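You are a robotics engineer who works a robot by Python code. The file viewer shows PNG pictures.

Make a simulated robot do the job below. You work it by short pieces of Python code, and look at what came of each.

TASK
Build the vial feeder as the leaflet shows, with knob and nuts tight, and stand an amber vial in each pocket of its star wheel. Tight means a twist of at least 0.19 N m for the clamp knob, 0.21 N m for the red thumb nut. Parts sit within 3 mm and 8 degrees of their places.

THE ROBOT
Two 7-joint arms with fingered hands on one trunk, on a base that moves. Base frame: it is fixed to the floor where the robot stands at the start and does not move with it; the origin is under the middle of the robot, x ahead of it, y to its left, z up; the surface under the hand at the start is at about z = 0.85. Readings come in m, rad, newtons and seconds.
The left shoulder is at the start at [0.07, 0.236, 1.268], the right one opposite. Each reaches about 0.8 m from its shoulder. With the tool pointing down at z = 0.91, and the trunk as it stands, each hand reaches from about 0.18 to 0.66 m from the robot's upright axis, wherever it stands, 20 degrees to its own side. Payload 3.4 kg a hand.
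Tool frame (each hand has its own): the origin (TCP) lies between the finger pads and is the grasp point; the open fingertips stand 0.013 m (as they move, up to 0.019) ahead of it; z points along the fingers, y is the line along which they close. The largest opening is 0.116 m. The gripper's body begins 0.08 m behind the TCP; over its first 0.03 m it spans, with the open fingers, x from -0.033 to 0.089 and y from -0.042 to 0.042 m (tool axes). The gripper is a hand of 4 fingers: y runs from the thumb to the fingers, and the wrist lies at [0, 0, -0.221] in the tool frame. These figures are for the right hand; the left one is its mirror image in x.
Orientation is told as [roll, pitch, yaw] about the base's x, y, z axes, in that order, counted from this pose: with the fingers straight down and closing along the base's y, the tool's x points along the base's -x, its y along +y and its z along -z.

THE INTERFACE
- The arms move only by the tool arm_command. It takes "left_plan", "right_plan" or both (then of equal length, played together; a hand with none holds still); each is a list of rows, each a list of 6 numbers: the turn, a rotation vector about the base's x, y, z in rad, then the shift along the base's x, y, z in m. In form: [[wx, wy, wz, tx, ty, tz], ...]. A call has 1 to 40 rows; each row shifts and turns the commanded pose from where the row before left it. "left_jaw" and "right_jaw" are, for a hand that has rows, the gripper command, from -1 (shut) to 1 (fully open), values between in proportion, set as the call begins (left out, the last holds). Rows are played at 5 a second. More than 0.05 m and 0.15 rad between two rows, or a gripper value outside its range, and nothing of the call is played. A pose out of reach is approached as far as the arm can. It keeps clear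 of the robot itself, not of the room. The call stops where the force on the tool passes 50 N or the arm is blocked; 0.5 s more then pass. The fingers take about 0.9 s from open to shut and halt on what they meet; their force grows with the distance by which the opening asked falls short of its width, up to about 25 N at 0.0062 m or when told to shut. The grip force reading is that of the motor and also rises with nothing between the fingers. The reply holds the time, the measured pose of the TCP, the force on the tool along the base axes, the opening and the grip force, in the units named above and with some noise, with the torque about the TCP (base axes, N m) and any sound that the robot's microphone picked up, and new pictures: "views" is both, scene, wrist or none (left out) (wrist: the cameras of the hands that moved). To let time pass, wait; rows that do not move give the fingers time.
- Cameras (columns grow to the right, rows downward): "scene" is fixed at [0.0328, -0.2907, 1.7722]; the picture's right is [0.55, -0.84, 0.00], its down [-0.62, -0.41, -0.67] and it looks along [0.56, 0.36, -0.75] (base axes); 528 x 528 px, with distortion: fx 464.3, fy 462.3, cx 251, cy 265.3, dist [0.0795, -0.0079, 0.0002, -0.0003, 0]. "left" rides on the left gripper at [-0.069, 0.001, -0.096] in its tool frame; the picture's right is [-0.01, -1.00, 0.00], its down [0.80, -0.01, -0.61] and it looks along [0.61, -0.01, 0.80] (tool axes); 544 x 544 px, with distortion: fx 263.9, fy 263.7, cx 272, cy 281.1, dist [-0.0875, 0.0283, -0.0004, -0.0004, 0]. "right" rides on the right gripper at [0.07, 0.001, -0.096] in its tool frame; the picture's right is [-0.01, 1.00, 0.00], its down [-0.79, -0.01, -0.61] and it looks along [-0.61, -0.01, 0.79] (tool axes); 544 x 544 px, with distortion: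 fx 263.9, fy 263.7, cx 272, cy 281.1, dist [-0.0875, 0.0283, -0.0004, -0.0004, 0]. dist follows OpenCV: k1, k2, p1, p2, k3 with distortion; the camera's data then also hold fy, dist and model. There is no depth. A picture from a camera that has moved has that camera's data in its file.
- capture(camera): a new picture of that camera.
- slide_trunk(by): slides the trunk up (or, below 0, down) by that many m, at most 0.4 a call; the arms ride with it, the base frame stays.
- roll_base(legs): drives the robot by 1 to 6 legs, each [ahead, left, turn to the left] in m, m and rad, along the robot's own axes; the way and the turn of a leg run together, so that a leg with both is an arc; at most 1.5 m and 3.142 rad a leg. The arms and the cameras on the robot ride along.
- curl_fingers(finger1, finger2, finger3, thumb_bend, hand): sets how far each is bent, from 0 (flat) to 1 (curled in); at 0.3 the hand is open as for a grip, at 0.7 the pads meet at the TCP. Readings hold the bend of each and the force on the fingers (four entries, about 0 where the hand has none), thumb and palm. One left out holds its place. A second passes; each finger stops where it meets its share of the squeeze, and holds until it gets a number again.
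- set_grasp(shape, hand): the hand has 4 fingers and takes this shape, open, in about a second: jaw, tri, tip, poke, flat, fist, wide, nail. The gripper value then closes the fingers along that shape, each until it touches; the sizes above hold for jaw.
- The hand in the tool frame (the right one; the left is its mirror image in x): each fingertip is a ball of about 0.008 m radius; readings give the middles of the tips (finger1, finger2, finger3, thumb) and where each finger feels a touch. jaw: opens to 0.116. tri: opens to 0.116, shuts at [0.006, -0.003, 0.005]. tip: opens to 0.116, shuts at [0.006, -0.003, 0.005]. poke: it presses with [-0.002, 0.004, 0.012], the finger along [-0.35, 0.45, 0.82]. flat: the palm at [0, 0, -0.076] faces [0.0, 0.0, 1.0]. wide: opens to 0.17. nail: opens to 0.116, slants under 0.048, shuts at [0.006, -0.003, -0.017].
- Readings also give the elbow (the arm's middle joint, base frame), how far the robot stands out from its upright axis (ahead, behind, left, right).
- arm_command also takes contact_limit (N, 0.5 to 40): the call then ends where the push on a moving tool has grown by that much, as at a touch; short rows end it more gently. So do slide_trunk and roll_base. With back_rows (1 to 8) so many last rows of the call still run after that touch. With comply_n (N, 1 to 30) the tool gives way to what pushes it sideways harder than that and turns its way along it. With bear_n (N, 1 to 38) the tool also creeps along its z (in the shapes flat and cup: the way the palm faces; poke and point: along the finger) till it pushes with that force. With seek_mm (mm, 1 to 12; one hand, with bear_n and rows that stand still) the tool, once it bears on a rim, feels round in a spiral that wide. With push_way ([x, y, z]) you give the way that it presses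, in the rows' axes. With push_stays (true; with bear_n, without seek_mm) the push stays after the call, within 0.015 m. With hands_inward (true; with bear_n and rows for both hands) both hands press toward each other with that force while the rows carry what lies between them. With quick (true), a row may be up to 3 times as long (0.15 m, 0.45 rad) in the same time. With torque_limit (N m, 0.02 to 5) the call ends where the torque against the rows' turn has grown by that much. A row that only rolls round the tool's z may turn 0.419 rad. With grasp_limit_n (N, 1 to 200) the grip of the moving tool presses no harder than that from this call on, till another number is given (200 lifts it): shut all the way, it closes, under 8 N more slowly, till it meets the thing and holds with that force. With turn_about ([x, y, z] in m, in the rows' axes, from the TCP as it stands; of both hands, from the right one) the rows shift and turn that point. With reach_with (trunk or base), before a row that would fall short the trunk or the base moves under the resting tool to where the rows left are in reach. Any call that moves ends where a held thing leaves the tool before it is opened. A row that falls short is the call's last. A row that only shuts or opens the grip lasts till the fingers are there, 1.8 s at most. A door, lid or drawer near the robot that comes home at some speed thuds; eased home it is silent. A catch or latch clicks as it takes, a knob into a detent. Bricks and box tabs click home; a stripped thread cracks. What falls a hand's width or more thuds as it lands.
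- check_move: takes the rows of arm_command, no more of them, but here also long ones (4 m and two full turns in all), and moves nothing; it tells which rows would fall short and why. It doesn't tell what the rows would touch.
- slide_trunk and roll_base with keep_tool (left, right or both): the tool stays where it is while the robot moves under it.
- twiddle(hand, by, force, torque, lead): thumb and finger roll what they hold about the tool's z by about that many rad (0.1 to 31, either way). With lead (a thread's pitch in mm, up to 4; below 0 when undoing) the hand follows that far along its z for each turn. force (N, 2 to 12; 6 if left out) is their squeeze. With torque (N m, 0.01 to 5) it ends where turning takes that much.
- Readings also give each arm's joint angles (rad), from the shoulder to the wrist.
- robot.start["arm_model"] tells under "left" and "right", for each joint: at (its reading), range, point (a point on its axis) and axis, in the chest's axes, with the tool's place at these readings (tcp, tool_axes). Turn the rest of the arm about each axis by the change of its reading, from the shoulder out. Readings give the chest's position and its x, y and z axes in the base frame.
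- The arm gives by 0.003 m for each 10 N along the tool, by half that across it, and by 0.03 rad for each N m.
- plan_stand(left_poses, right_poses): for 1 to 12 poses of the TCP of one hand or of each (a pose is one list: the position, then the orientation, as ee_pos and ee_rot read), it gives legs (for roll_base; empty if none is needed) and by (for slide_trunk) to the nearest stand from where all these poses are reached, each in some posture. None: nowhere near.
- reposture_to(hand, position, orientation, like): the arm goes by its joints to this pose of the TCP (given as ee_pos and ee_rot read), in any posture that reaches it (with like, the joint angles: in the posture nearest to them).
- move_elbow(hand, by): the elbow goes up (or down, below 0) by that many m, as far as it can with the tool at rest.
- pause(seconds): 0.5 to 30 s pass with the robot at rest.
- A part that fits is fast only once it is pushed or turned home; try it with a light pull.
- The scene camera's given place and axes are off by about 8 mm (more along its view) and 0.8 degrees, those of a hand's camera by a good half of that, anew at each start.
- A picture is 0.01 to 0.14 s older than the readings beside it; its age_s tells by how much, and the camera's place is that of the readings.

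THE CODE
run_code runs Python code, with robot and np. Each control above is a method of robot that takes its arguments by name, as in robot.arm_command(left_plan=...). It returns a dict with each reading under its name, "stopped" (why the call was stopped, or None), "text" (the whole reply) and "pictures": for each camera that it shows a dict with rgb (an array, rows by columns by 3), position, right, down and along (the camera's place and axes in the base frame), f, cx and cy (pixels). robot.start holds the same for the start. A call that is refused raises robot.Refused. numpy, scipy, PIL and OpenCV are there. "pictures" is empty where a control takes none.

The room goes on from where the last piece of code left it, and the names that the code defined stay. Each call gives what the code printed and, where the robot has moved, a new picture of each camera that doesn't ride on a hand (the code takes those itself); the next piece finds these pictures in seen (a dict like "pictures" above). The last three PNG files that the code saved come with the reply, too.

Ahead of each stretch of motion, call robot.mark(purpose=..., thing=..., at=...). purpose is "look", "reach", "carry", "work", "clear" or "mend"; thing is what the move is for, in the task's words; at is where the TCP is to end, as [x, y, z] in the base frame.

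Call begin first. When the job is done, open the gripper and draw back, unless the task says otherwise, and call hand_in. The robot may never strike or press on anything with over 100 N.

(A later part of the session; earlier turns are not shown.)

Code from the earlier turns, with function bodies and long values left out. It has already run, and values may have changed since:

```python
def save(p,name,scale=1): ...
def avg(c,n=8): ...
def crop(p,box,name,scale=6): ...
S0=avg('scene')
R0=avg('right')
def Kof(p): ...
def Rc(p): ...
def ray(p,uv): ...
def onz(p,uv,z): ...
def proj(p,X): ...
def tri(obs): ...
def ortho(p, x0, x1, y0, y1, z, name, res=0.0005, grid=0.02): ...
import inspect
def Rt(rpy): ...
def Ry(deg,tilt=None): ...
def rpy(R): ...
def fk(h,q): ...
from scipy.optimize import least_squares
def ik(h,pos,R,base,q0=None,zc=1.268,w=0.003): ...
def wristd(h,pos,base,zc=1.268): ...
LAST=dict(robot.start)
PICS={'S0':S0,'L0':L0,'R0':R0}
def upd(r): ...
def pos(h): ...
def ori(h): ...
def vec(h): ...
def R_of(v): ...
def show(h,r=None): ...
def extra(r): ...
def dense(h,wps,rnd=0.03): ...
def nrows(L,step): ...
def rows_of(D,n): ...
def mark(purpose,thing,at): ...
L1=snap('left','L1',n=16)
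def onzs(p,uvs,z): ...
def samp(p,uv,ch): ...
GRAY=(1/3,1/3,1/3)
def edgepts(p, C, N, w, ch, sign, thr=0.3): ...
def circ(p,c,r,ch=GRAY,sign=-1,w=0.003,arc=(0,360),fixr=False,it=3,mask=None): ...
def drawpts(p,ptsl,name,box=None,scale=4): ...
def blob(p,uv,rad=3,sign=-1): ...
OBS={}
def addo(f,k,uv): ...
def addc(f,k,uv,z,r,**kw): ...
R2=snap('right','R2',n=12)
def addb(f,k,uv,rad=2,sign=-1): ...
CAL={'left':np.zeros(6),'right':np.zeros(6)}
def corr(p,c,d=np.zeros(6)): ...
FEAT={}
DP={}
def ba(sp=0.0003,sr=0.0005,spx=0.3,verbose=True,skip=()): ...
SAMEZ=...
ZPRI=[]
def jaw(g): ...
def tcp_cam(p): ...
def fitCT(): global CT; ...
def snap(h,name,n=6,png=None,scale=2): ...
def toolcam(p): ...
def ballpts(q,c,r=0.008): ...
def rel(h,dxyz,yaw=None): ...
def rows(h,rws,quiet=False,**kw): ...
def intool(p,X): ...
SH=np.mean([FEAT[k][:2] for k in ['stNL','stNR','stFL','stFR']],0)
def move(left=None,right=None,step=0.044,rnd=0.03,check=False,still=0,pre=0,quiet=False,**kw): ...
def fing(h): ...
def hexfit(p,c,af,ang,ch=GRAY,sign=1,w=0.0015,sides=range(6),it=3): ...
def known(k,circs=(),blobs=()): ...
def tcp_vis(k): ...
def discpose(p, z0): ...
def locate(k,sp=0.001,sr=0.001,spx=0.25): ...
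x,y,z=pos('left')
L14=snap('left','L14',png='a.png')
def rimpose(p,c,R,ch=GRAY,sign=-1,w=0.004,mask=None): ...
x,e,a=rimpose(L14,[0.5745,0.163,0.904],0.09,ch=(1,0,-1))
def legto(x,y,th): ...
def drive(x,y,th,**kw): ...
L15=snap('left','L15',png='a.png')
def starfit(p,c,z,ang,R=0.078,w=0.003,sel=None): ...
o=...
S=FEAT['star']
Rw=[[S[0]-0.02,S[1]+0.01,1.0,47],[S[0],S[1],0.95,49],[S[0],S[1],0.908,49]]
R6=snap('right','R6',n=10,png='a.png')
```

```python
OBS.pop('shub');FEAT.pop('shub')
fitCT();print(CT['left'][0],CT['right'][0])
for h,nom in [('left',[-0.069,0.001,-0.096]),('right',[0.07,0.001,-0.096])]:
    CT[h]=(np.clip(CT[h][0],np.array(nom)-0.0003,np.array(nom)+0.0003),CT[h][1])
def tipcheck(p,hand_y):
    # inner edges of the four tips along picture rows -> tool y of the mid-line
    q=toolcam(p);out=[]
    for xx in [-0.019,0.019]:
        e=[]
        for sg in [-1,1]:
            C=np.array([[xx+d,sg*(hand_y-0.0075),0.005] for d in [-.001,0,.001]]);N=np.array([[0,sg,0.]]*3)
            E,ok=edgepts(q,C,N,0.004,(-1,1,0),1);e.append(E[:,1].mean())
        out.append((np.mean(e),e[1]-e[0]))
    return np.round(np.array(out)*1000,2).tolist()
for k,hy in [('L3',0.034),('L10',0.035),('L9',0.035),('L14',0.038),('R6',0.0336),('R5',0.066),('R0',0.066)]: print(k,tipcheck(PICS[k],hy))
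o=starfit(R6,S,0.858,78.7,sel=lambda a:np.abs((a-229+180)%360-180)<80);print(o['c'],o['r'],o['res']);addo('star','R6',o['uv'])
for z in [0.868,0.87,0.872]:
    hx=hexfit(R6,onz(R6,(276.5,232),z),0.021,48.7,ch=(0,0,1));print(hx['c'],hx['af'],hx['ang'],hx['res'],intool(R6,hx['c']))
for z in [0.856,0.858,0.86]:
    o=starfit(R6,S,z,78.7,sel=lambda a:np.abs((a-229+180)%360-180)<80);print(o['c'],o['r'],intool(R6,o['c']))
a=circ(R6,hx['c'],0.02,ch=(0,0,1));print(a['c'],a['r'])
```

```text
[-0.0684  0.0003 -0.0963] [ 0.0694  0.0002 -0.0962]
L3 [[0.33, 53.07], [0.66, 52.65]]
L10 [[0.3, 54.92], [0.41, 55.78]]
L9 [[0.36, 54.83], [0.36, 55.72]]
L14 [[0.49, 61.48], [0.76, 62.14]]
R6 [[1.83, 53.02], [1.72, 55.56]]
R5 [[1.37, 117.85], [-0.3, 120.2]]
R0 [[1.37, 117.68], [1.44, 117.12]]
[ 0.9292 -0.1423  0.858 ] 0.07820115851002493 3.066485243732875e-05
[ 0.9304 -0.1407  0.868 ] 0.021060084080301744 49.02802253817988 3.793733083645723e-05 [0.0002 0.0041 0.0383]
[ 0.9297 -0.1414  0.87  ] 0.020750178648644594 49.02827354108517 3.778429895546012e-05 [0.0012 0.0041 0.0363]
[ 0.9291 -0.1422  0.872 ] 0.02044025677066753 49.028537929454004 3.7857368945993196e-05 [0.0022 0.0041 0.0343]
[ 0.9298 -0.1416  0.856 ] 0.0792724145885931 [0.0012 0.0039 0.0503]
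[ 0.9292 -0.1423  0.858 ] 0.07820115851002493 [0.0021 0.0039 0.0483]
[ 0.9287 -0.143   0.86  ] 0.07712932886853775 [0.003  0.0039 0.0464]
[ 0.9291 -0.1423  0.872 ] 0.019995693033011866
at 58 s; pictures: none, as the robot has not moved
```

```python
FCON=[]
def addtips(k):
    p=PICS[k];h=p['h'];q=toolcam(p);hy=(p['rd'][h+'_finger_gap']+0.016)/2;out=[]
    for xx in [-0.019,0.019]:
        for sg in [-1,1]:
            c=np.array([xx,sg*hy,0.005]);C,N=ballpts(q,c,0.0073)
            cx=np.array([-1. if h=='left' else 1.,0,0])
            for typ,dirn in [(0,np.array([0,-sg,0.])),(1,cx)]:
                i=np.argsort(-(N@dirn))[:3];E,ok=edgepts(q,C[i],N[i],0.003,(-1,1,0),-1)
                if ok.all():
                    uv=np.median(proj(q,E),0);FCON.append((k,h,c,typ,uv));out.append(uv)
    return out
o1=addtips('L3');addtips('L10');addtips('L0');o2=addtips('R6');addtips('R0');addtips('R1')
def tipres(h,cal):
    p=dict(PICS['L0' if h=='left' else 'R0']);p.pop('raw',None);p['position']=CT[h][0].copy();p['right'],p['down'],p['along']=CT[h][1].T;q=corr(p,cal)
    sel=[f for f in FCON if f[1]==h];X=onzs(q,[f[4] for f in sel],0.005)-q['position'];X/=np.linalg.norm(X,axis=1)[:,None]
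    D=np.array([f[2] for f in sel])-q['position'];return np.linalg.norm(np.cross(D,X),axis=1),np.array([f[3] for f in sel])
for h in CAL: print(h,tipres(h,CAL[h])[0]*1000)
import re
src=inspect.getsource if 0 else None
def ba(sp=0.0009,sr=0.001,spx=0.3,verbose=False,skip=()):
    fs=[f for f,o in OBS.items() if len(o)>1 and f not in skip];ks=sorted({k for f in fs for k in OBS[f]})
    X0=np.array([FEAT.get(f,None) if f in FEAT else tri([(PICS[k],uv) for k,uv in OBS[f].items()])[0] for f in fs])
    byk={k:[(i,OBS[f][k]) for i,f in enumerate(fs) if k in OBS[f]] for k in ks}
    def un(x): return {'left':x[:6],'right':x[6:12]},x[12:12+6*len(ks)].reshape(-1,6),x[12+6*len(ks):].reshape(-1,3)
    cache={}
    def res(x,det=False):
        c,d,X=un(x);r=[];dd={}
        for j,k in enumerate(ks):
            Xk=X[[i for i,_ in byk[k]]];key=(k,c[PICS[k]['h']].tobytes(),d[j].tobytes(),Xk.tobytes())
            if key not in cache: cache[key]=proj(corr(PICS[k],c[PICS[k]['h']],d[j]),Xk)-np.array([u for _,u in byk[k]])
            e=cache[key];dd[k]=e
            e=e.ravel()/spx;r.append(np.sign(e)*np.sqrt(2*4*(np.sqrt(1+e*e/4)-1)))
        if det: return dd
        r+=[(x[:12].reshape(2,6)/([.003]*3+[.006]*3)).ravel(),(d/([sp]*3+[sr]*3)).ravel()]
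        for grp in SAMEZ:
            z=[X[fs.index(f),2] for f in grp if f in fs]
            if len(z)>1: r.append((np.array(z)-np.mean(z))/0.0001)
        key=x[:12].tobytes()
        if key not in cache:
            a,ta=tipres('left',c['left']);b,tb=tipres('right',c['right']);a=np.r_[a,b];ta=np.r_[ta,tb]
            e=np.r_[a[ta==0]-np.mean(a[ta==0]),a[ta==1]-np.mean(a[ta==1])]/0.0005;cache[key]=np.sign(e)*np.sqrt(2*(np.sqrt(1+e*e)-1))
        r.append(cache[key])
        for f,z,s in ZPRI:
            if f in fs: r.append([(X[fs.index(f),2]-z)/s])
        return np.concatenate(r)
    x0=np.r_[CAL['left'],CAL['right'],np.array([DP.get(k,np.zeros(6)) for k in ks]).ravel(),X0.ravel()]
    s=least_squares(res,x0,x_scale=1e-3,max_nfev=15);c,d,X=un(s.x);CAL.update(c)
    C=np.sqrt(np.diag(np.linalg.inv(s.jac.T@s.jac)))
    for f,x in zip(fs,X): FEAT[f]=x
    for j,k in enumerate(ks): DP[k]=d[j]
    for k in PICS:
        if 'h' in PICS[k]: PICS[k].update(corr(PICS[k],CAL[PICS[k]['h']],DP.get(k,np.zeros(6))))
    print('cost',2*s.cost,'n',len(s.fun)-len(s.x));print('CAL',{h:CAL[h]*1000 for h in CAL},'sd',C[:12]*1000)
    if verbose:
        dd=res(s.x,True)
        for k in ks: print(k,'d',np.round(DP[k]*1000,2),' '.join('%s(%.1f,%.1f)'%(fs[i],*e) for (i,_),e in zip(byk[k],dd[k]) if np.abs(e).max()>0.45))
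        for i,f in enumerate(fs):
            if not f.startswith('rk'): print(f,X[i],np.round(C[12+6*len(ks)+3*i:][:3]*1000,1))
ZPRI=[('disc',0.8590,0.001)]
ba(verbose=True)
for h in CAL: print(h,tipres(h,CAL[h])[0]*1000)
def intool(p,X):
    q=toolcam(p);return q['position']+Rc(q)@Rc(p).T@(np.array(X)-p['position'])
o=starfit(R6,S,FEAT['star'][2],78.7,sel=lambda a:np.abs((a-229+180)%360-180)<80);print(o['c'],o['r'],intool(R6,o['c']))
for z in [0.87,0.872]:
    hx=hexfit(R6,onz(R6,(276.5,232),z),0.021,48.7,ch=(0,0,1));print(hx['c'],hx['af'],hx['ang'],hx['res'],intool(R6,hx['c']))
drawpts(R6,[o2],'a.png',(150,180,400,330),5)
```

```text
left [7.3779 6.4525 6.6867 6.4617 8.0486 6.4547 6.6516 7.0444 7.6011 6.4407 6.8478 6.3337 7.4088 6.5471 6.4391 7.0002 7.0062 6.7099 6.3316 6.8847 7.2721 6.8693
 6.254  7.2145]
right [8.679  5.4034 5.3569 7.2312 5.7109 9.3445 7.586  6.4979 5.2154 7.0726 7.741  6.7868 5.2655 7.0023 7.7235 6.1288 5.1972 7.2752 7.9331 6.3727 5.1136 6.7658]
cost 138.1455174367009 n 240
CAL {'left': array([  3.6264,  -0.9903,   0.6558, -12.1087,   0.4557,  -5.9492]), 'right': array([-0.4748,  0.9038,  0.5123, -1.8547,  5.1225,  2.1352])} sd [0.22   0.6956 0.6056 1.2859 1.1309 0.9931 0.2796 0.705  0.5939 1.3987 1.306  1.2016]
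L0 d [0.14 0.48 0.7  0.12 0.2  0.76] stNR(0.3,-1.0)
L1 d [-0.19  0.63  1.02  0.12  0.53 -0.12] stNR(-0.4,0.5)
L10 d [-0.12 -0.4  -0.08 -0.07  0.03 -0.03] 
L12 d [-0.75 -0.38 -0.2   0.48  0.2  -0.27] g1b(-0.0,-0.7)
L14 d [ 0.12 -0.41 -0.88 -0.69  0.2  -0.18] 
L15 d [ 0.5  -0.03 -0.13 -0.17 -0.3   0.51] 
L2 d [ 0.32  0.39  0.36  0.12 -0.14 -0.01] 
L3 d [-0.27 -0.67 -0.11 -0.11  0.05 -0.06] 
L4 d [-0.13  0.12 -0.09  0.02  0.02  0.01] 
L6 d [-0.6   0.1  -0.03  0.05  0.19 -0.94] 
L7 d [ 2.08 -0.7  -0.45  0.23  0.13 -0.18] 
L8 d [-0.26  0.13 -0.2  -0.03 -0.02 -0.08] 
L9 d [-0.6  -0.46 -0.37 -0.07 -1.01  0.39] 
R0 d [ 0.38  0.26 -0.1   0.22 -0.36  0.6 ] 
R1 d [ 0.16  0.65  0.13  0.74 -0.36 -0.17] nut4(-0.2,0.7)
R2 d [-0.9   0.12  0.02 -0.82  0.31 -0.32] 
R5 d [-0.14  0.41  0.72  0.04  0.36  0.31] nut4(-0.1,-0.5)
R6 d [ 0.25 -0.23 -0.01 -0.04 -0.05 -0.03] 
nut1 [0.4615 0.4106 0.8633] [0.5 0.5 1.1]
nut2 [0.483  0.341  0.8633] [0.5 0.4 1.1]
nut4 [0.8584 0.0161 0.8633] [0.9 0.5 1.1]
sp1 [0.4594 0.4937 0.9107] [0.6 0.6 0.9]
sp2 [0.6458 0.4275 0.9107] [0.6 0.5 0.9]
sp3 [ 0.4996 -0.21    0.9107] [0.7 0.6 0.9]
sp4 [ 0.4302 -0.2652  0.9107] [0.8 0.7 0.9]
scNL [0.4792 0.2669 0.8613] [0.5 0.4 0.9]
scNR [0.4714 0.0671 0.8613] [0.5 0.4 0.9]
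scFL [0.6991 0.2581 0.8613] [0.6 0.5 0.9]
g1a [ 0.617  -0.1304  0.8709] [0.6 0.5 1. ]
g1b [ 0.7695 -0.1367  0.8709] [0.8 0.6 1. ]
stNL [0.5017 0.2424 0.9349] [0.5 0.3 0.8]
washer [0.7882 0.6108 0.8571] [1.1 0.6 2.5]
scFR [0.6918 0.0579 0.8613] [0.6 0.5 0.9]
stNR [0.4958 0.0898 0.9349] [0.5 0.3 0.8]
shaft [0.5751 0.163  0.9488] [0.5 0.3 0.9]
stFR [0.6483 0.0835 0.9349] [0.6 0.4 0.8]
phS [0.687  0.1515 0.9132] [0.6 0.3 0.9]
phB [0.6874 0.1645 0.9132] [0.6 0.3 0.9]
stFL [0.6542 0.2364 0.9348] [0.6 0.4 0.8]
dhub [0.6073 0.6071 0.8727] [0.8 0.8 1. ]
disc [0.6075 0.6073 0.8586] [0.8 0.8 0.9]
star [ 0.9307 -0.1431  0.8576] [1.  0.6 1.5]
left [7.0738 6.3902 7.1036 6.298  7.7076 6.5005 7.0991 6.9026 7.3    6.3745 7.2674 6.1754 7.0717 6.5894 6.8889 6.8629 6.7772 6.6836 6.7832 6.6319 6.9996 6.9621
 6.7483 7.0146]
right [ 7.5511  5.8622  6.857   6.1393  5.7844 10.8794  6.7848  6.9038  6.795   6.7094  7.0345  6.8385  6.88    6.7179  6.9207  6.5399  6.7768  6.9064  7.2242
  6.4314  6.7282  6.4875]
[ 0.9306 -0.1431  0.8576] 0.0779772256109188 [0.0018 0.0027 0.0488]
[ 0.931  -0.1425  0.87  ] 0.020616880680684655 49.03924655482683 3.9714570016537165e-05 [0.0012 0.0028 0.0363]
[ 0.9304 -0.1433  0.872 ] 0.020307023946601006 49.03918118299805 3.961352077941176e-05 [0.0022 0.0027 0.0343]
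at 58 s; pictures: a.png
```

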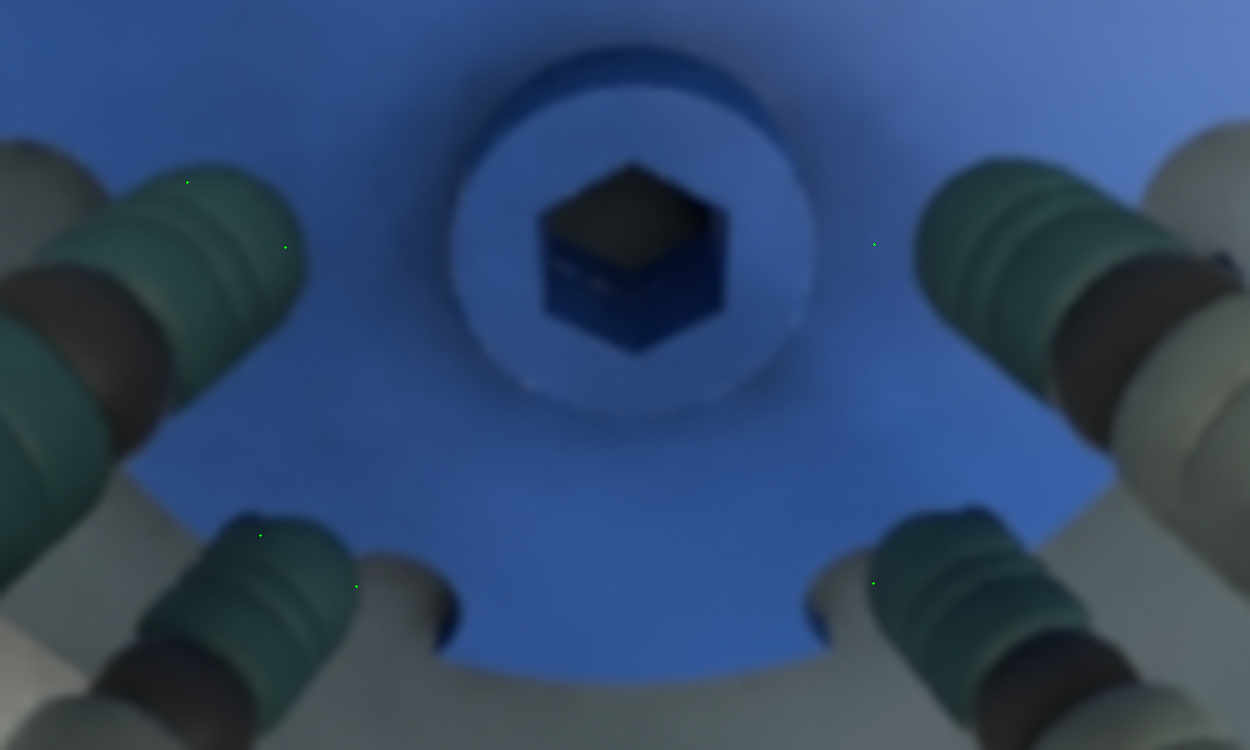

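```python
FCON[:]=[f for f in FCON if f[0]!='R6']
d=ori('right')@np.array([0.0018,0.0025,0]);print(d)
mark('reach','star wheel',[S[0],S[1],0.871])
r=rows('right',[[d[0],d[1],-0.012],[0,0,-0.012],[0,0,-0.006],[0,0,-0.003],[0,0,-0.0015]],contact_limit=3)
R7=snap('right','R7',n=6)
o=starfit(R7,S,0.8576,78.7,sel=lambda a:np.abs((a-229+180)%360-180)<80);t=intool(R7,o['c']);print(o['c'],o['r'],t)
d=ori('right')@np.array([t[0],t[1],0]) if np.hypot(t[0],t[1])>0.0008 else np.zeros(3)
r=rows('right',[[d[0],d[1],0]]+[[0,0,0]]*2,jaw=-1,grasp_limit_n=14);fing('right')
R8=snap('right','R8',n=6,png='a.png')
```

```text
[-0.0031  0.0003  0.    ]
right pos [0.9291, -0.1423, 0.8732] rot [ 0.06  0.23 48.82] F [-0.5, 0.1, -1.0] T [0.03, 0.0, -0.01] gap 0.0512 grip 0.0 q [1.243, 0.679, -1.581, 0.979, -1.665, 1.248, 1.29] stopped None t 60.5
  > right joints allow a turn about the tool's z of: [1.745, -4.189]
R7 tcp by cam [ 0.9302 -0.1435  0.8726] [ 0.09  0.17 48.78] reading [ 0.9291 -0.1423  0.8732]
[ 0.931  -0.1425  0.8576] 0.07881355348100465 [-0.0013 -0.      0.015 ]
right pos [0.9287, -0.1413, 0.8736] rot [ 0.06  0.11 48.82] F [1.6, -0.8, 0.0] T [0.01, 0.01, 0.03] gap 0.0225 grip 0.0 q [1.243, 0.679, -1.581, 0.981, -1.665, 1.25, 1.292] stopped None t 61.7
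  > right joints allow a turn about the tool's z of: [1.745, -4.189]
right tips [[0.0188, 0.0201, 0.0054], [-0.0185, 0.0195, 0.0052], [-0.0193, -0.0193, 0.0049], [0.0186, -0.0189, 0.0043]] f [0.4, 0.8, 0.6, 0.0, 1.1, 0.0]
R8 tcp by cam [ 0.9301 -0.1438  0.8718] [ 0.14  0.13 48.83] reading [ 0.9287 -0.1413  0.8736]
at 62 s; pictures: scene, a.png
```

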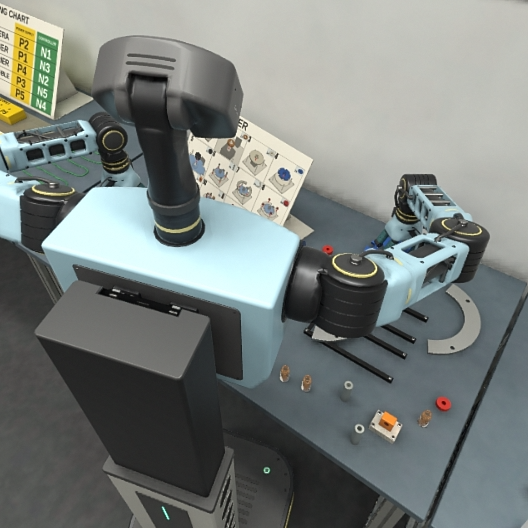

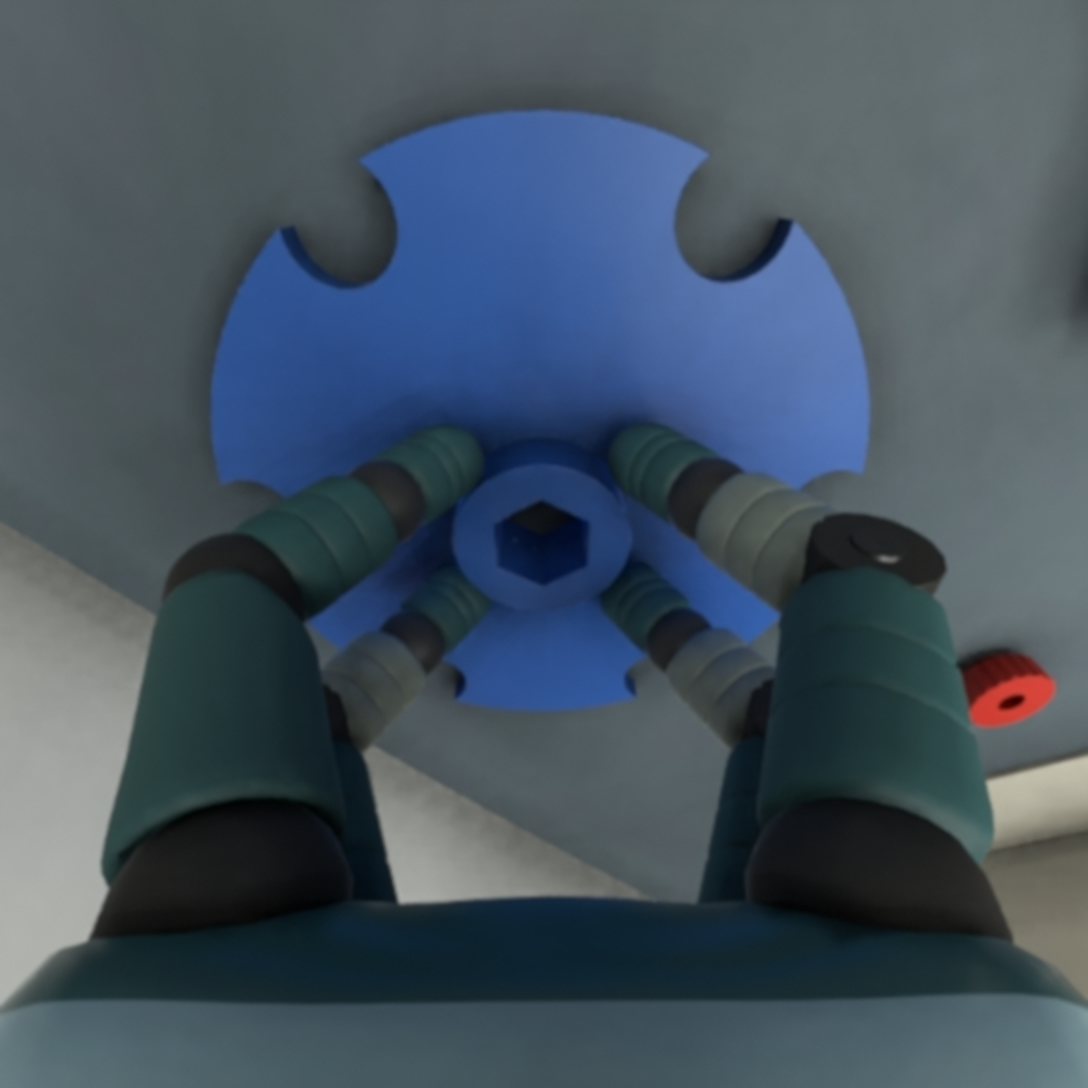

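```python
r=rows('right',[[0,0,0]]*3,jaw=-1);fing('right')
assert r['right_grip_force']>8
x,y,z=pos('right')
mark('carry','star wheel',[SH[0],SH[1],0.985])
Rw=[[x,y,0.93,49],[x-0.08,y+0.01,1.0,50],[0.62,0.03,1.0,56],[SH[0],SH[1]-0.02,1.0,57.5],[SH[0],SH[1],0.982,57.5]]
r=move(right=Rw,step=0.034,still=2);fing('right')
R9=snap('right','R9',n=10,png='a.png')
```

```text
right pos [0.929, -0.1418, 0.8718] rot [ 0.06  0.11 48.82] F [-1.0, -0.5, -1.5] T [0.02, -0.02, -0.02] gap 0.0219 grip 9.9 q [1.241, 0.677, -1.581, 0.977, -1.665, 1.248, 1.29] stopped None t 62.6
  > right joints allow a turn about the tool's z of: [1.745, -4.189]
right tips [[0.0194, 0.0168, 0.0045], [-0.0192, 0.0182, 0.0043], [-0.0191, -0.0181, 0.0037], [0.0183, -0.016, 0.0026]] f [7.6, 8.0, 9.2, 0.0, 6.9, 0.0]
right pos [0.5767, 0.1641, 0.9849] rot [-0.06  0.11 57.64] F [0.6, 0.0, -1.7] T [0.0, 0.02, 0.03] gap 0.0197 grip 14.6 q [1.401, 0.127, -1.628, 1.899, -1.756, 1.552, 2.599] stopped None t 68.6
  > right joints allow a turn about the tool's z of: [0.349, -5.585]
right tips [[0.0193, 0.0162, 0.0038], [-0.0184, 0.0158, 0.0043], [-0.0189, -0.0163, 0.0032], [0.0198, -0.0148, 0.0038]] f [15.3, 15.7, 17.3, 0.0, 15.3, 0.0]
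R9 tcp by cam [0.5784 0.1623 0.9843] [-0.    0.28 57.52] reading [0.5767 0.1641 0.9849]
at 69 s; pictures: scene, a.png
```

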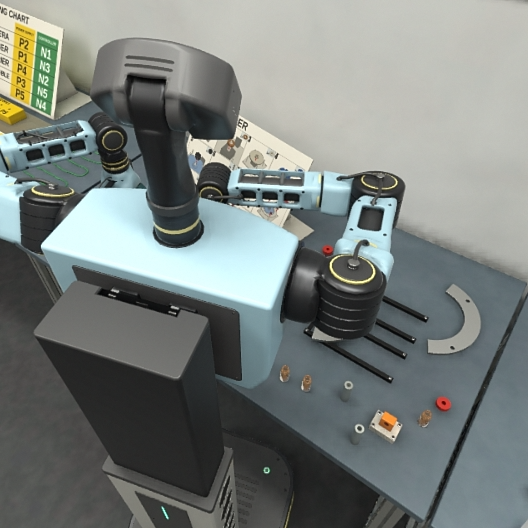

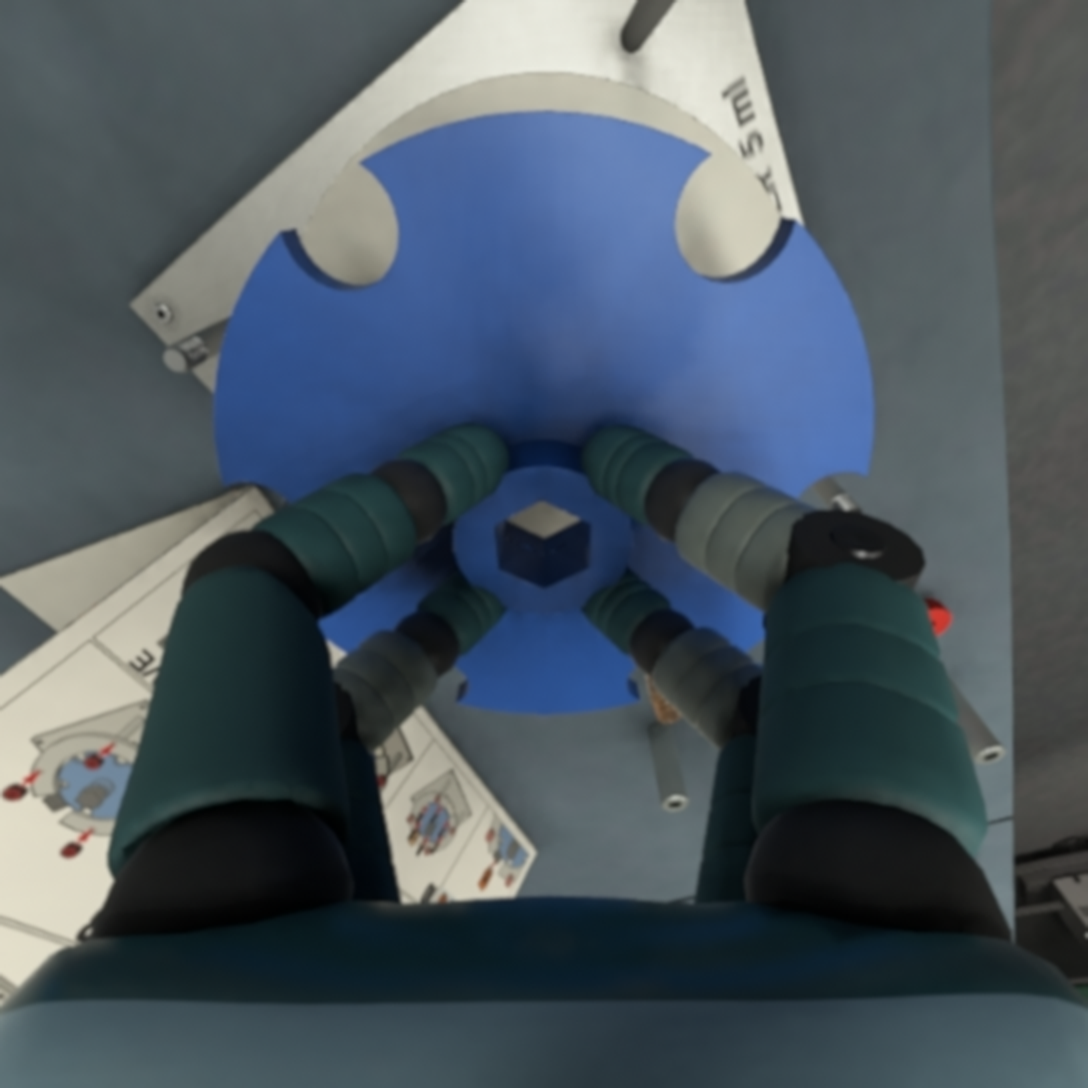

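```python
known('R9',['stFR'],[('scFR',4,-1),('sp1',3,-1),('sp2',3,-1)])
locate('R9')
def starpose(p,c,ang,look):
    return rimpose(p,c,0.078,ch=(-1,0,1),mask=lambda a:(np.abs((a-ang)%60-30)<19)&((np.abs((a-look)%360-180)<82)|(np.abs((a-look+180)%360-180)<15)))
for k,c,ang,look in [('R8',[0.9305,-0.143,0.8576],79,49),('R9',[0.577,0.163,0.969],87.6,57.6)]:
    x,e,a=starpose(PICS[k],c,ang,look);print(k,x,e,intool(PICS[k],x[:3]))
    n=np.array([x[3],x[4],1]);hx=hexfit(PICS[k],x[:3]+0.0135*n,0.0206,ang-30,ch=(0,0,1),sign=0);print(hx['c'],hx['af'],hx['ang'],hx['res'])
d=circ(R9,[0.575,0.163,0.9052],0.09,arc=(215,255),fixr=True,ch=(1,0,-1),sign=0);print(d['c'],d['res'])
drawpts(R9,[a['E'],hx['E'],d['E'],proj(R9,[FEAT[f] for f in ['stFR','scFR','sp1','sp2']])],'a.png',(50,20,520,430),3)
print(FEAT['shaft'])
```

```text
R9 stFR [ 0.0007 -0.0007  0.    ] 0.0030 0.00003
R9 scFR [-0.6133 -0.8275]
R9 sp1 [-2.3678 -0.4662]
R9 sp2 [-1.9791 -0.5949]
locate R9 [-1.46  0.68  1.11  0.02 -0.55  1.6 ] {'sp1': [0.0, 0.0], 'sp2': [0.2, -0.1], 'scFR': [-0.4, 0.4], 'stFR': [0.2, -0.2]} tcp [0.5769 0.1631 0.9854]
R8 [ 0.9305 -0.1439  0.858  -0.0025 -0.0017] 1.4734301684499185e-05 [-0.0002 -0.0004  0.0138]
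[ 0.9307 -0.1438  0.8715] 0.020558901007397164 49.28459276278584 2.961868879864174e-05
R9 [ 0.577   0.1635  0.9723  0.0046 -0.0036] 2.0252940911097417e-05 [-0.0005  0.0001  0.0131]
[0.5773 0.1634 0.9858] 0.020760580248533334 58.488453016317074 5.037505624738703e-05
[0.5751 0.1628 0.9052] 0.00010306102269511119
[0.5751 0.163  0.9488]
at 69 s; pictures: a.png
```

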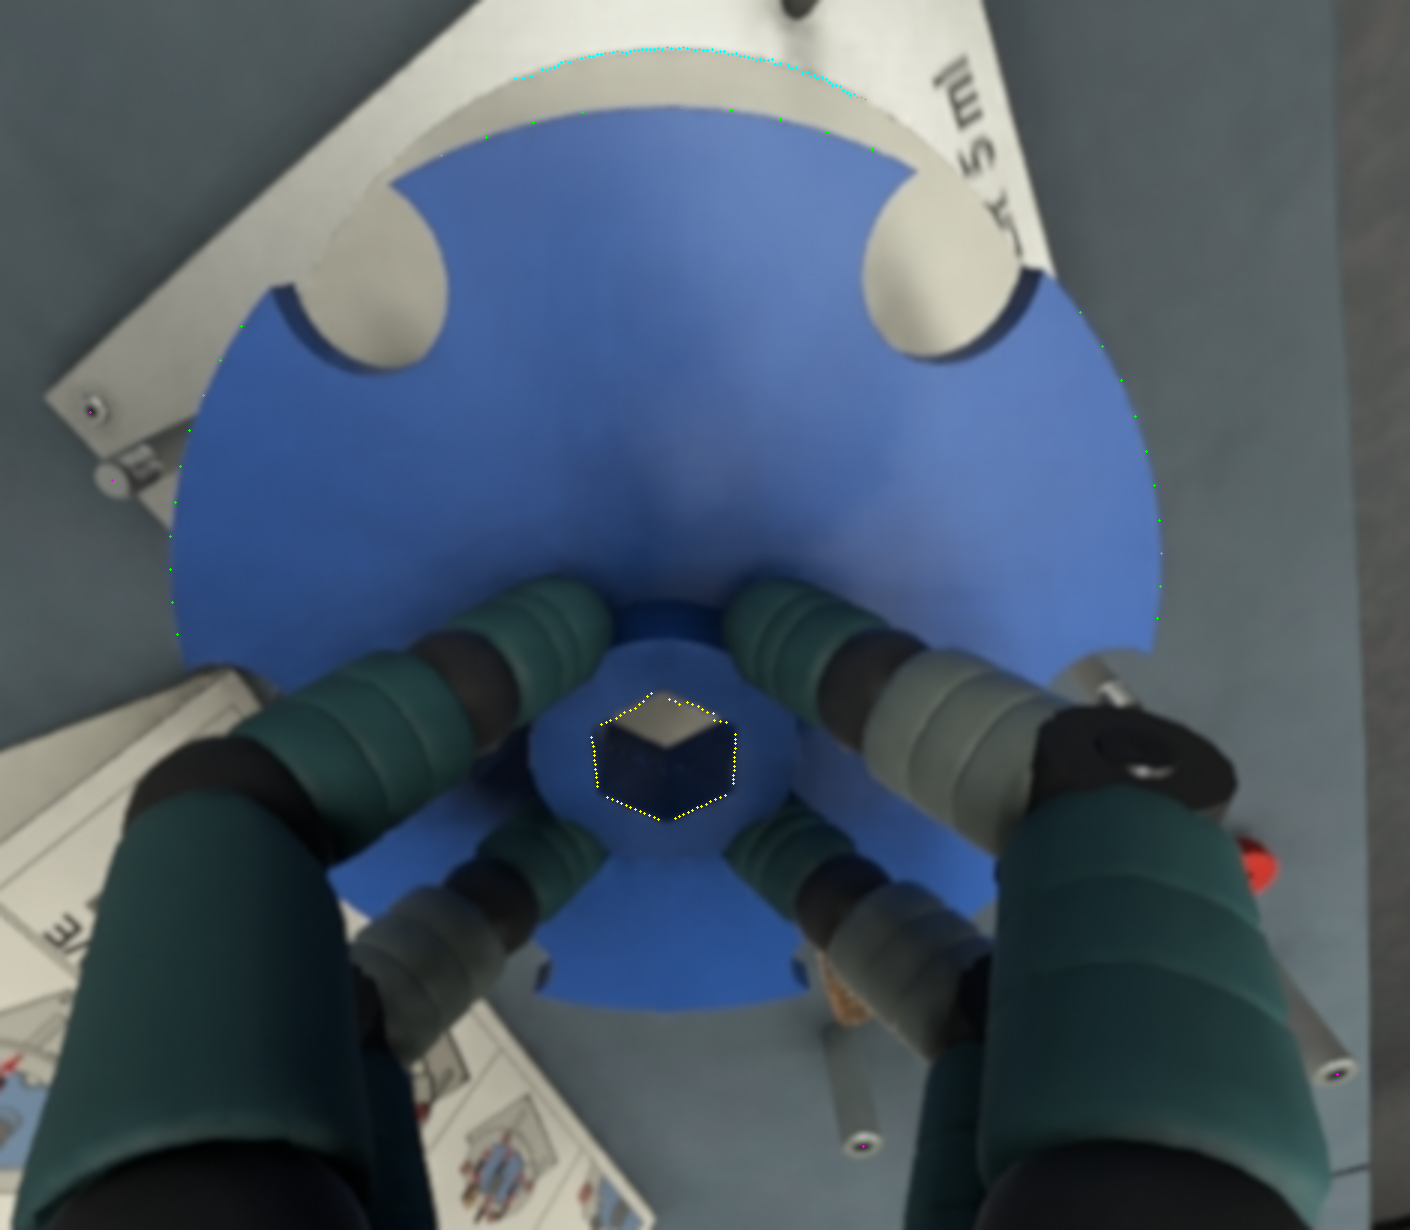

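```python
mark('carry','star wheel',[SH[0],SH[1],0.938])
r=rows('right',[[-0.003,-0.005,-0.012,-0.002,-0.0005,-0.008]]+[[0,0,-0.005]]*7+[[0,0,-0.0025]]*6,contact_limit=5);fing('right')
R10=snap('right','R10',n=6,png='a.png')
```

```text
right pos [0.5735, 0.162, 0.9398] rot [-0.23 -0.17 57.12] F [1.5, 1.8, 0.2] T [-0.07, 0.0, -0.03] gap 0.0203 grip 13.7 q [1.335, 0.12, -1.717, 1.869, -1.855, 1.478, 2.608] stopped stopped in row 11 (right hand): the force on the tool changed by as much as was asked; the commanded pose now lies on the row's line, as far along as the tool got t 71.4
  > right joints allow a turn about the tool's z of: [0.698, -5.585]
  > stopped in row 11 (right hand): the force on the tool changed by as much as was asked; the commanded pose now lies on the row's line, as far along as the tool got
right tips [[0.0192, 0.0148, 0.0031], [-0.0184, 0.0158, 0.0043], [-0.0189, -0.0163, 0.0032], [0.0198, -0.0148, 0.0038]] f [15.6, 18.2, 19.5, 0.1, 16.9, 0.1]
R10 tcp by cam [0.5751 0.1636 0.9402] [-0.27 -0.16 57.05] reading [0.5735 0.162  0.9398]
at 71 s; pictures: scene, a.png
```

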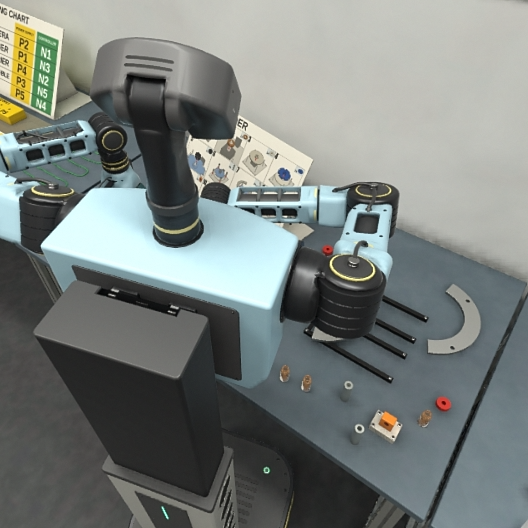

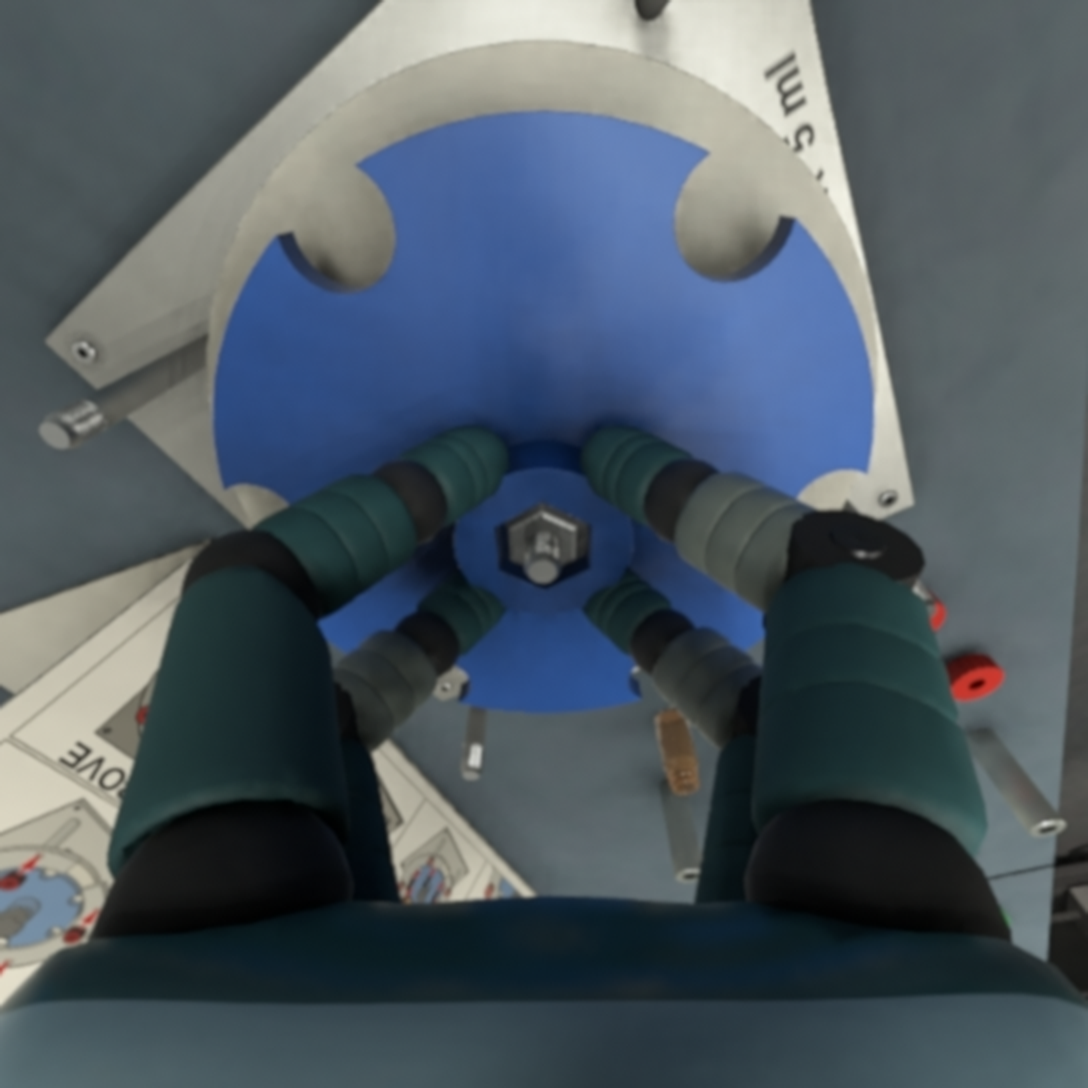

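```python
known('R10',['stFR','shaft'],[('scFR',4,-1),('scNL',3,-1),('sp1',3,-1)]);locate('R10')
x,e,a=starpose(R10,[0.575,0.163,0.927],87.6,57);print(x,e)
x,y,z=pos('right')
mark('clear','star wheel',[0.60,-0.03,1.0])
r=move(right=[[x,y,0.985,57],[x+0.005,y-0.04,1.0,60],[0.60,-0.03,1.0,85]],pre=2,right_jaw=jaw(0.07),step=0.036,rnd=0.02)
R11=snap('right','R11',n=8,png='a.png')
mark('reach','clamp knob',[0.567,0.448,0.9])
r=upd(robot.set_grasp(shape='tip',hand='left'));show('left');fing('left');extra(r)
L16=snap('left','L16',n=8,png='b.png')
```

```text
R10 stFR [0.0009 0.0009 0.    ] 0.0030 0.00003
R10 shaft [0.0008 0.0013 0.    ] 0.0031 0.00006
R10 scFR [1.7312 1.5507]
R10 scNL [-0.513   1.7147]
R10 sp1 [-0.7224  1.6499]
locate R10 [-0.68 -1.02 -0.22 -1.11 -0.65  1.21] {'sp1': [0.1, -0.3], 'scNL': [0.2, 0.2], 'scFR': [-0.7, 0.2], 'shaft': [-0.1, -0.0], 'stFR': [0.3, -0.1]} tcp [0.5744 0.1625 0.94  ]
[ 0.5747  0.1629  0.9267 -0.0035 -0.0001] 1.6055883774332425e-05
right pos [0.5997, -0.0316, 1.0022] rot [-0.52  0.06 84.86] F [0.0, 0.4, 0.3] T [-0.03, 0.02, 0.0] gap 0.0692 grip 0.1 q [1.442, 0.922, -1.641, 2.512, -1.763, 1.536, 1.941] stopped None t 74.9
  > right joints allow a turn about the tool's z of: [1.047, -4.887]
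R11 tcp by cam [ 0.5984 -0.0322  1.0015] [-0.4   0.06 84.85] reading [ 0.5997 -0.0316  1.0022]
left pos [0.579, 0.4455, 0.9993] rot [  -0.06    0.17 -165.53] F [0.1, 0.6, -0.5] T [0.02, 0.01, 0.0] gap 0.1156 grip 0.1 q [1.087, 1.45, -1.218, 2.15, 1.45, -1.492, -0.878] stopped None t 75.8
left tips [[-0.0191, 0.0646, 0.0055], [0.0197, 0.0653, 0.0052], [0.0195, -0.0651, 0.0045], [-0.0196, -0.0663, 0.0058]] f [0.0, 0.1, 0.0, 0.0, 0.0, 0.1]

L16 tcp by cam [0.5775 0.4445 0.9995] [  -0.08    0.24 -165.56] reading [0.579  0.4455 0.9993]
at 76 s; pictures: scene, a.png, b.png
```

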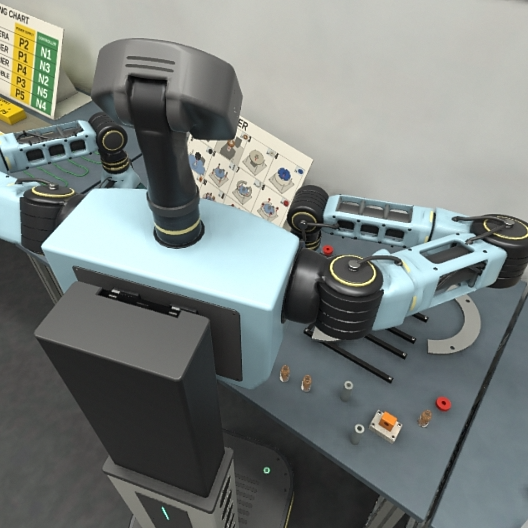

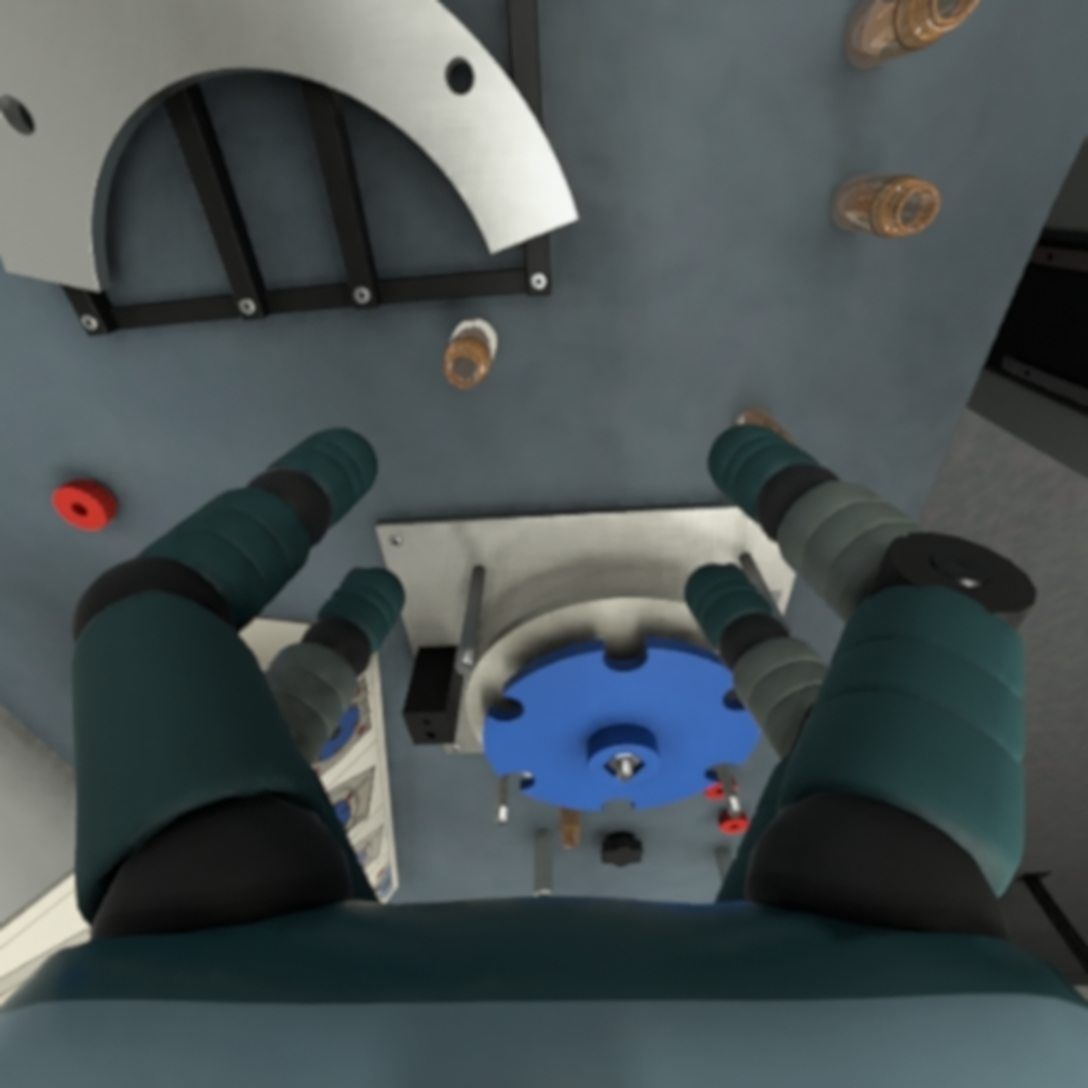

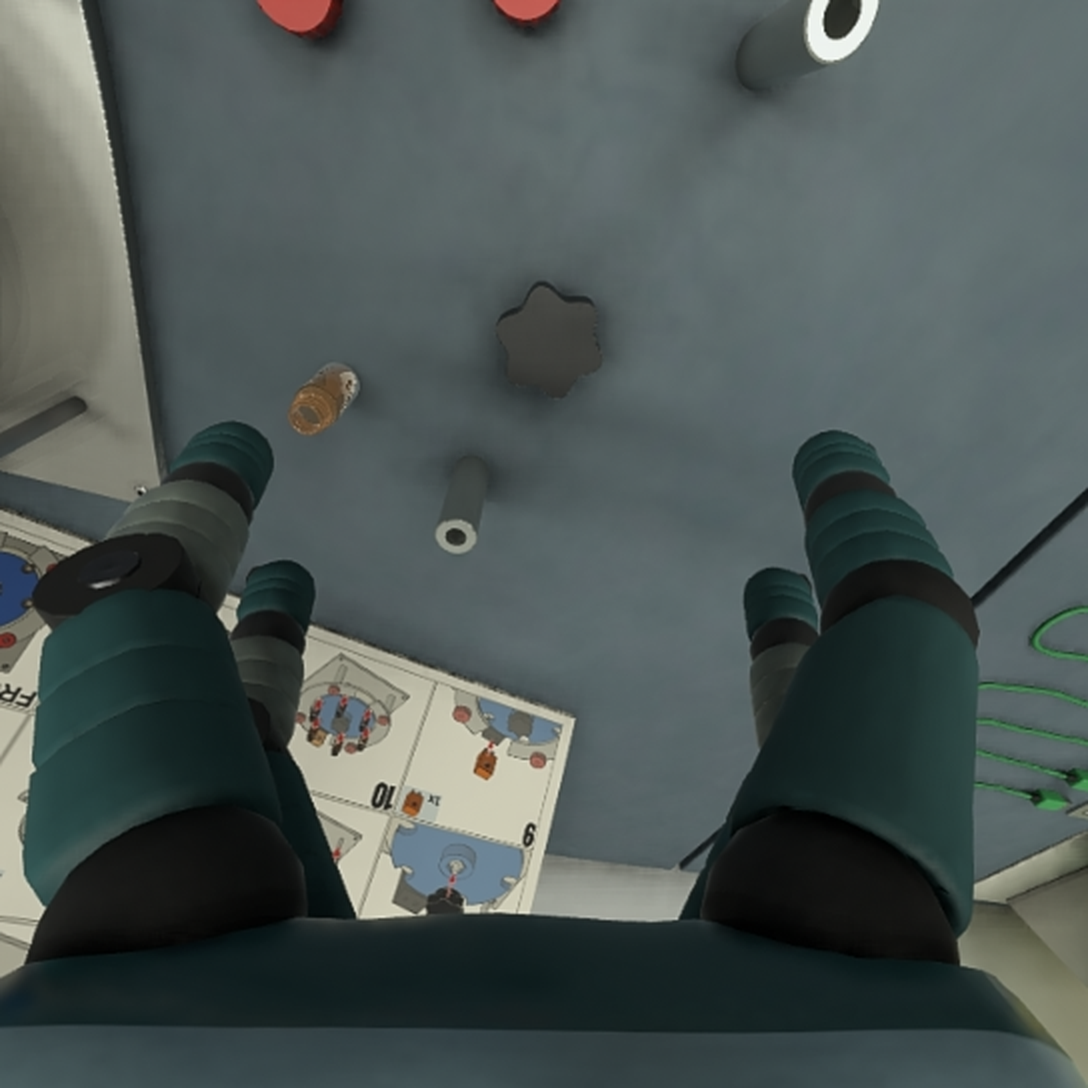

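```python
known('R11',[],[('scFR',3,-1),('rk5',6,1),('rk6',6,1),('rk7',6,1),('rk8',5,1),('g1a',10,-1)])
addc('nut4','R11',(40,254),0.863,0.014,ch=(1,0,0))
addo('shaft','R11',(313,385.3))
def knobfit(p,c,ph,r0=0.0205,am=0.002,sign=1,ch=(-1,0,1),w=0.004,sel=None):
    x=np.array([c[0],c[1],r0,am,ph]);z=c[2]
    for k in range(3):
        a=np.radians(np.arange(0,360,3.));
        if sel: a=a[sel(np.degrees(a))]
        N=np.c_[np.cos(a),np.sin(a),0*a];r=x[2]+x[3]*np.cos(6*(a-x[4]))
        E,ok=edgepts(p,np.r_[x[:2],z]+N*r[:,None],N,w if k==0 else 0.002,ch,sign,thr=0.1);E=E[ok]
        def f(x):
            d=E[:,:2]-x[:2];return np.linalg.norm(d,axis=1)-x[2]-x[3]*np.cos(6*(np.arctan2(d[:,1],d[:,0])-x[4]))
        s=least_squares(f,x,loss='cauchy',f_scale=0.0002,x_scale=[1e-3]*4+[.1]);x=s.x
    cc=np.r_[x[:2],z];return dict(c=cc,r0=x[2],am=x[3],ph=np.degrees(x[4]),E=proj(p,E),uv=proj(p,cc)[0],res=np.median(np.abs(s.fun)))
ortho(L16,0.53,0.61,0.41,0.49,0.875,'a.png',0.0001,0.01)
ortho(L1,0.53,0.61,0.41,0.49,0.875,'b.png',0.0001,0.01)
crop(R11,(235,350,385,450),'c.png',8)
```

```text
R11 scFR [ 0.9229 -0.4386]
R11 rk5 [ 0.2644 -1.0851]
R11 rk6 [ 1.2762 -0.4469]
R11 rk7 [ 0.9882 -0.0987]
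R11 rk8 [1.7404 0.8805]
R11 g1a [ 0.5262 -0.9187]
nut4 R11 [0.8598 0.0172 0.863 ] r 0.0140 n 90 res 0.00006 [ 39.3081 254.3567]
at 76 s; pictures: a.png, b.png, c.png
```

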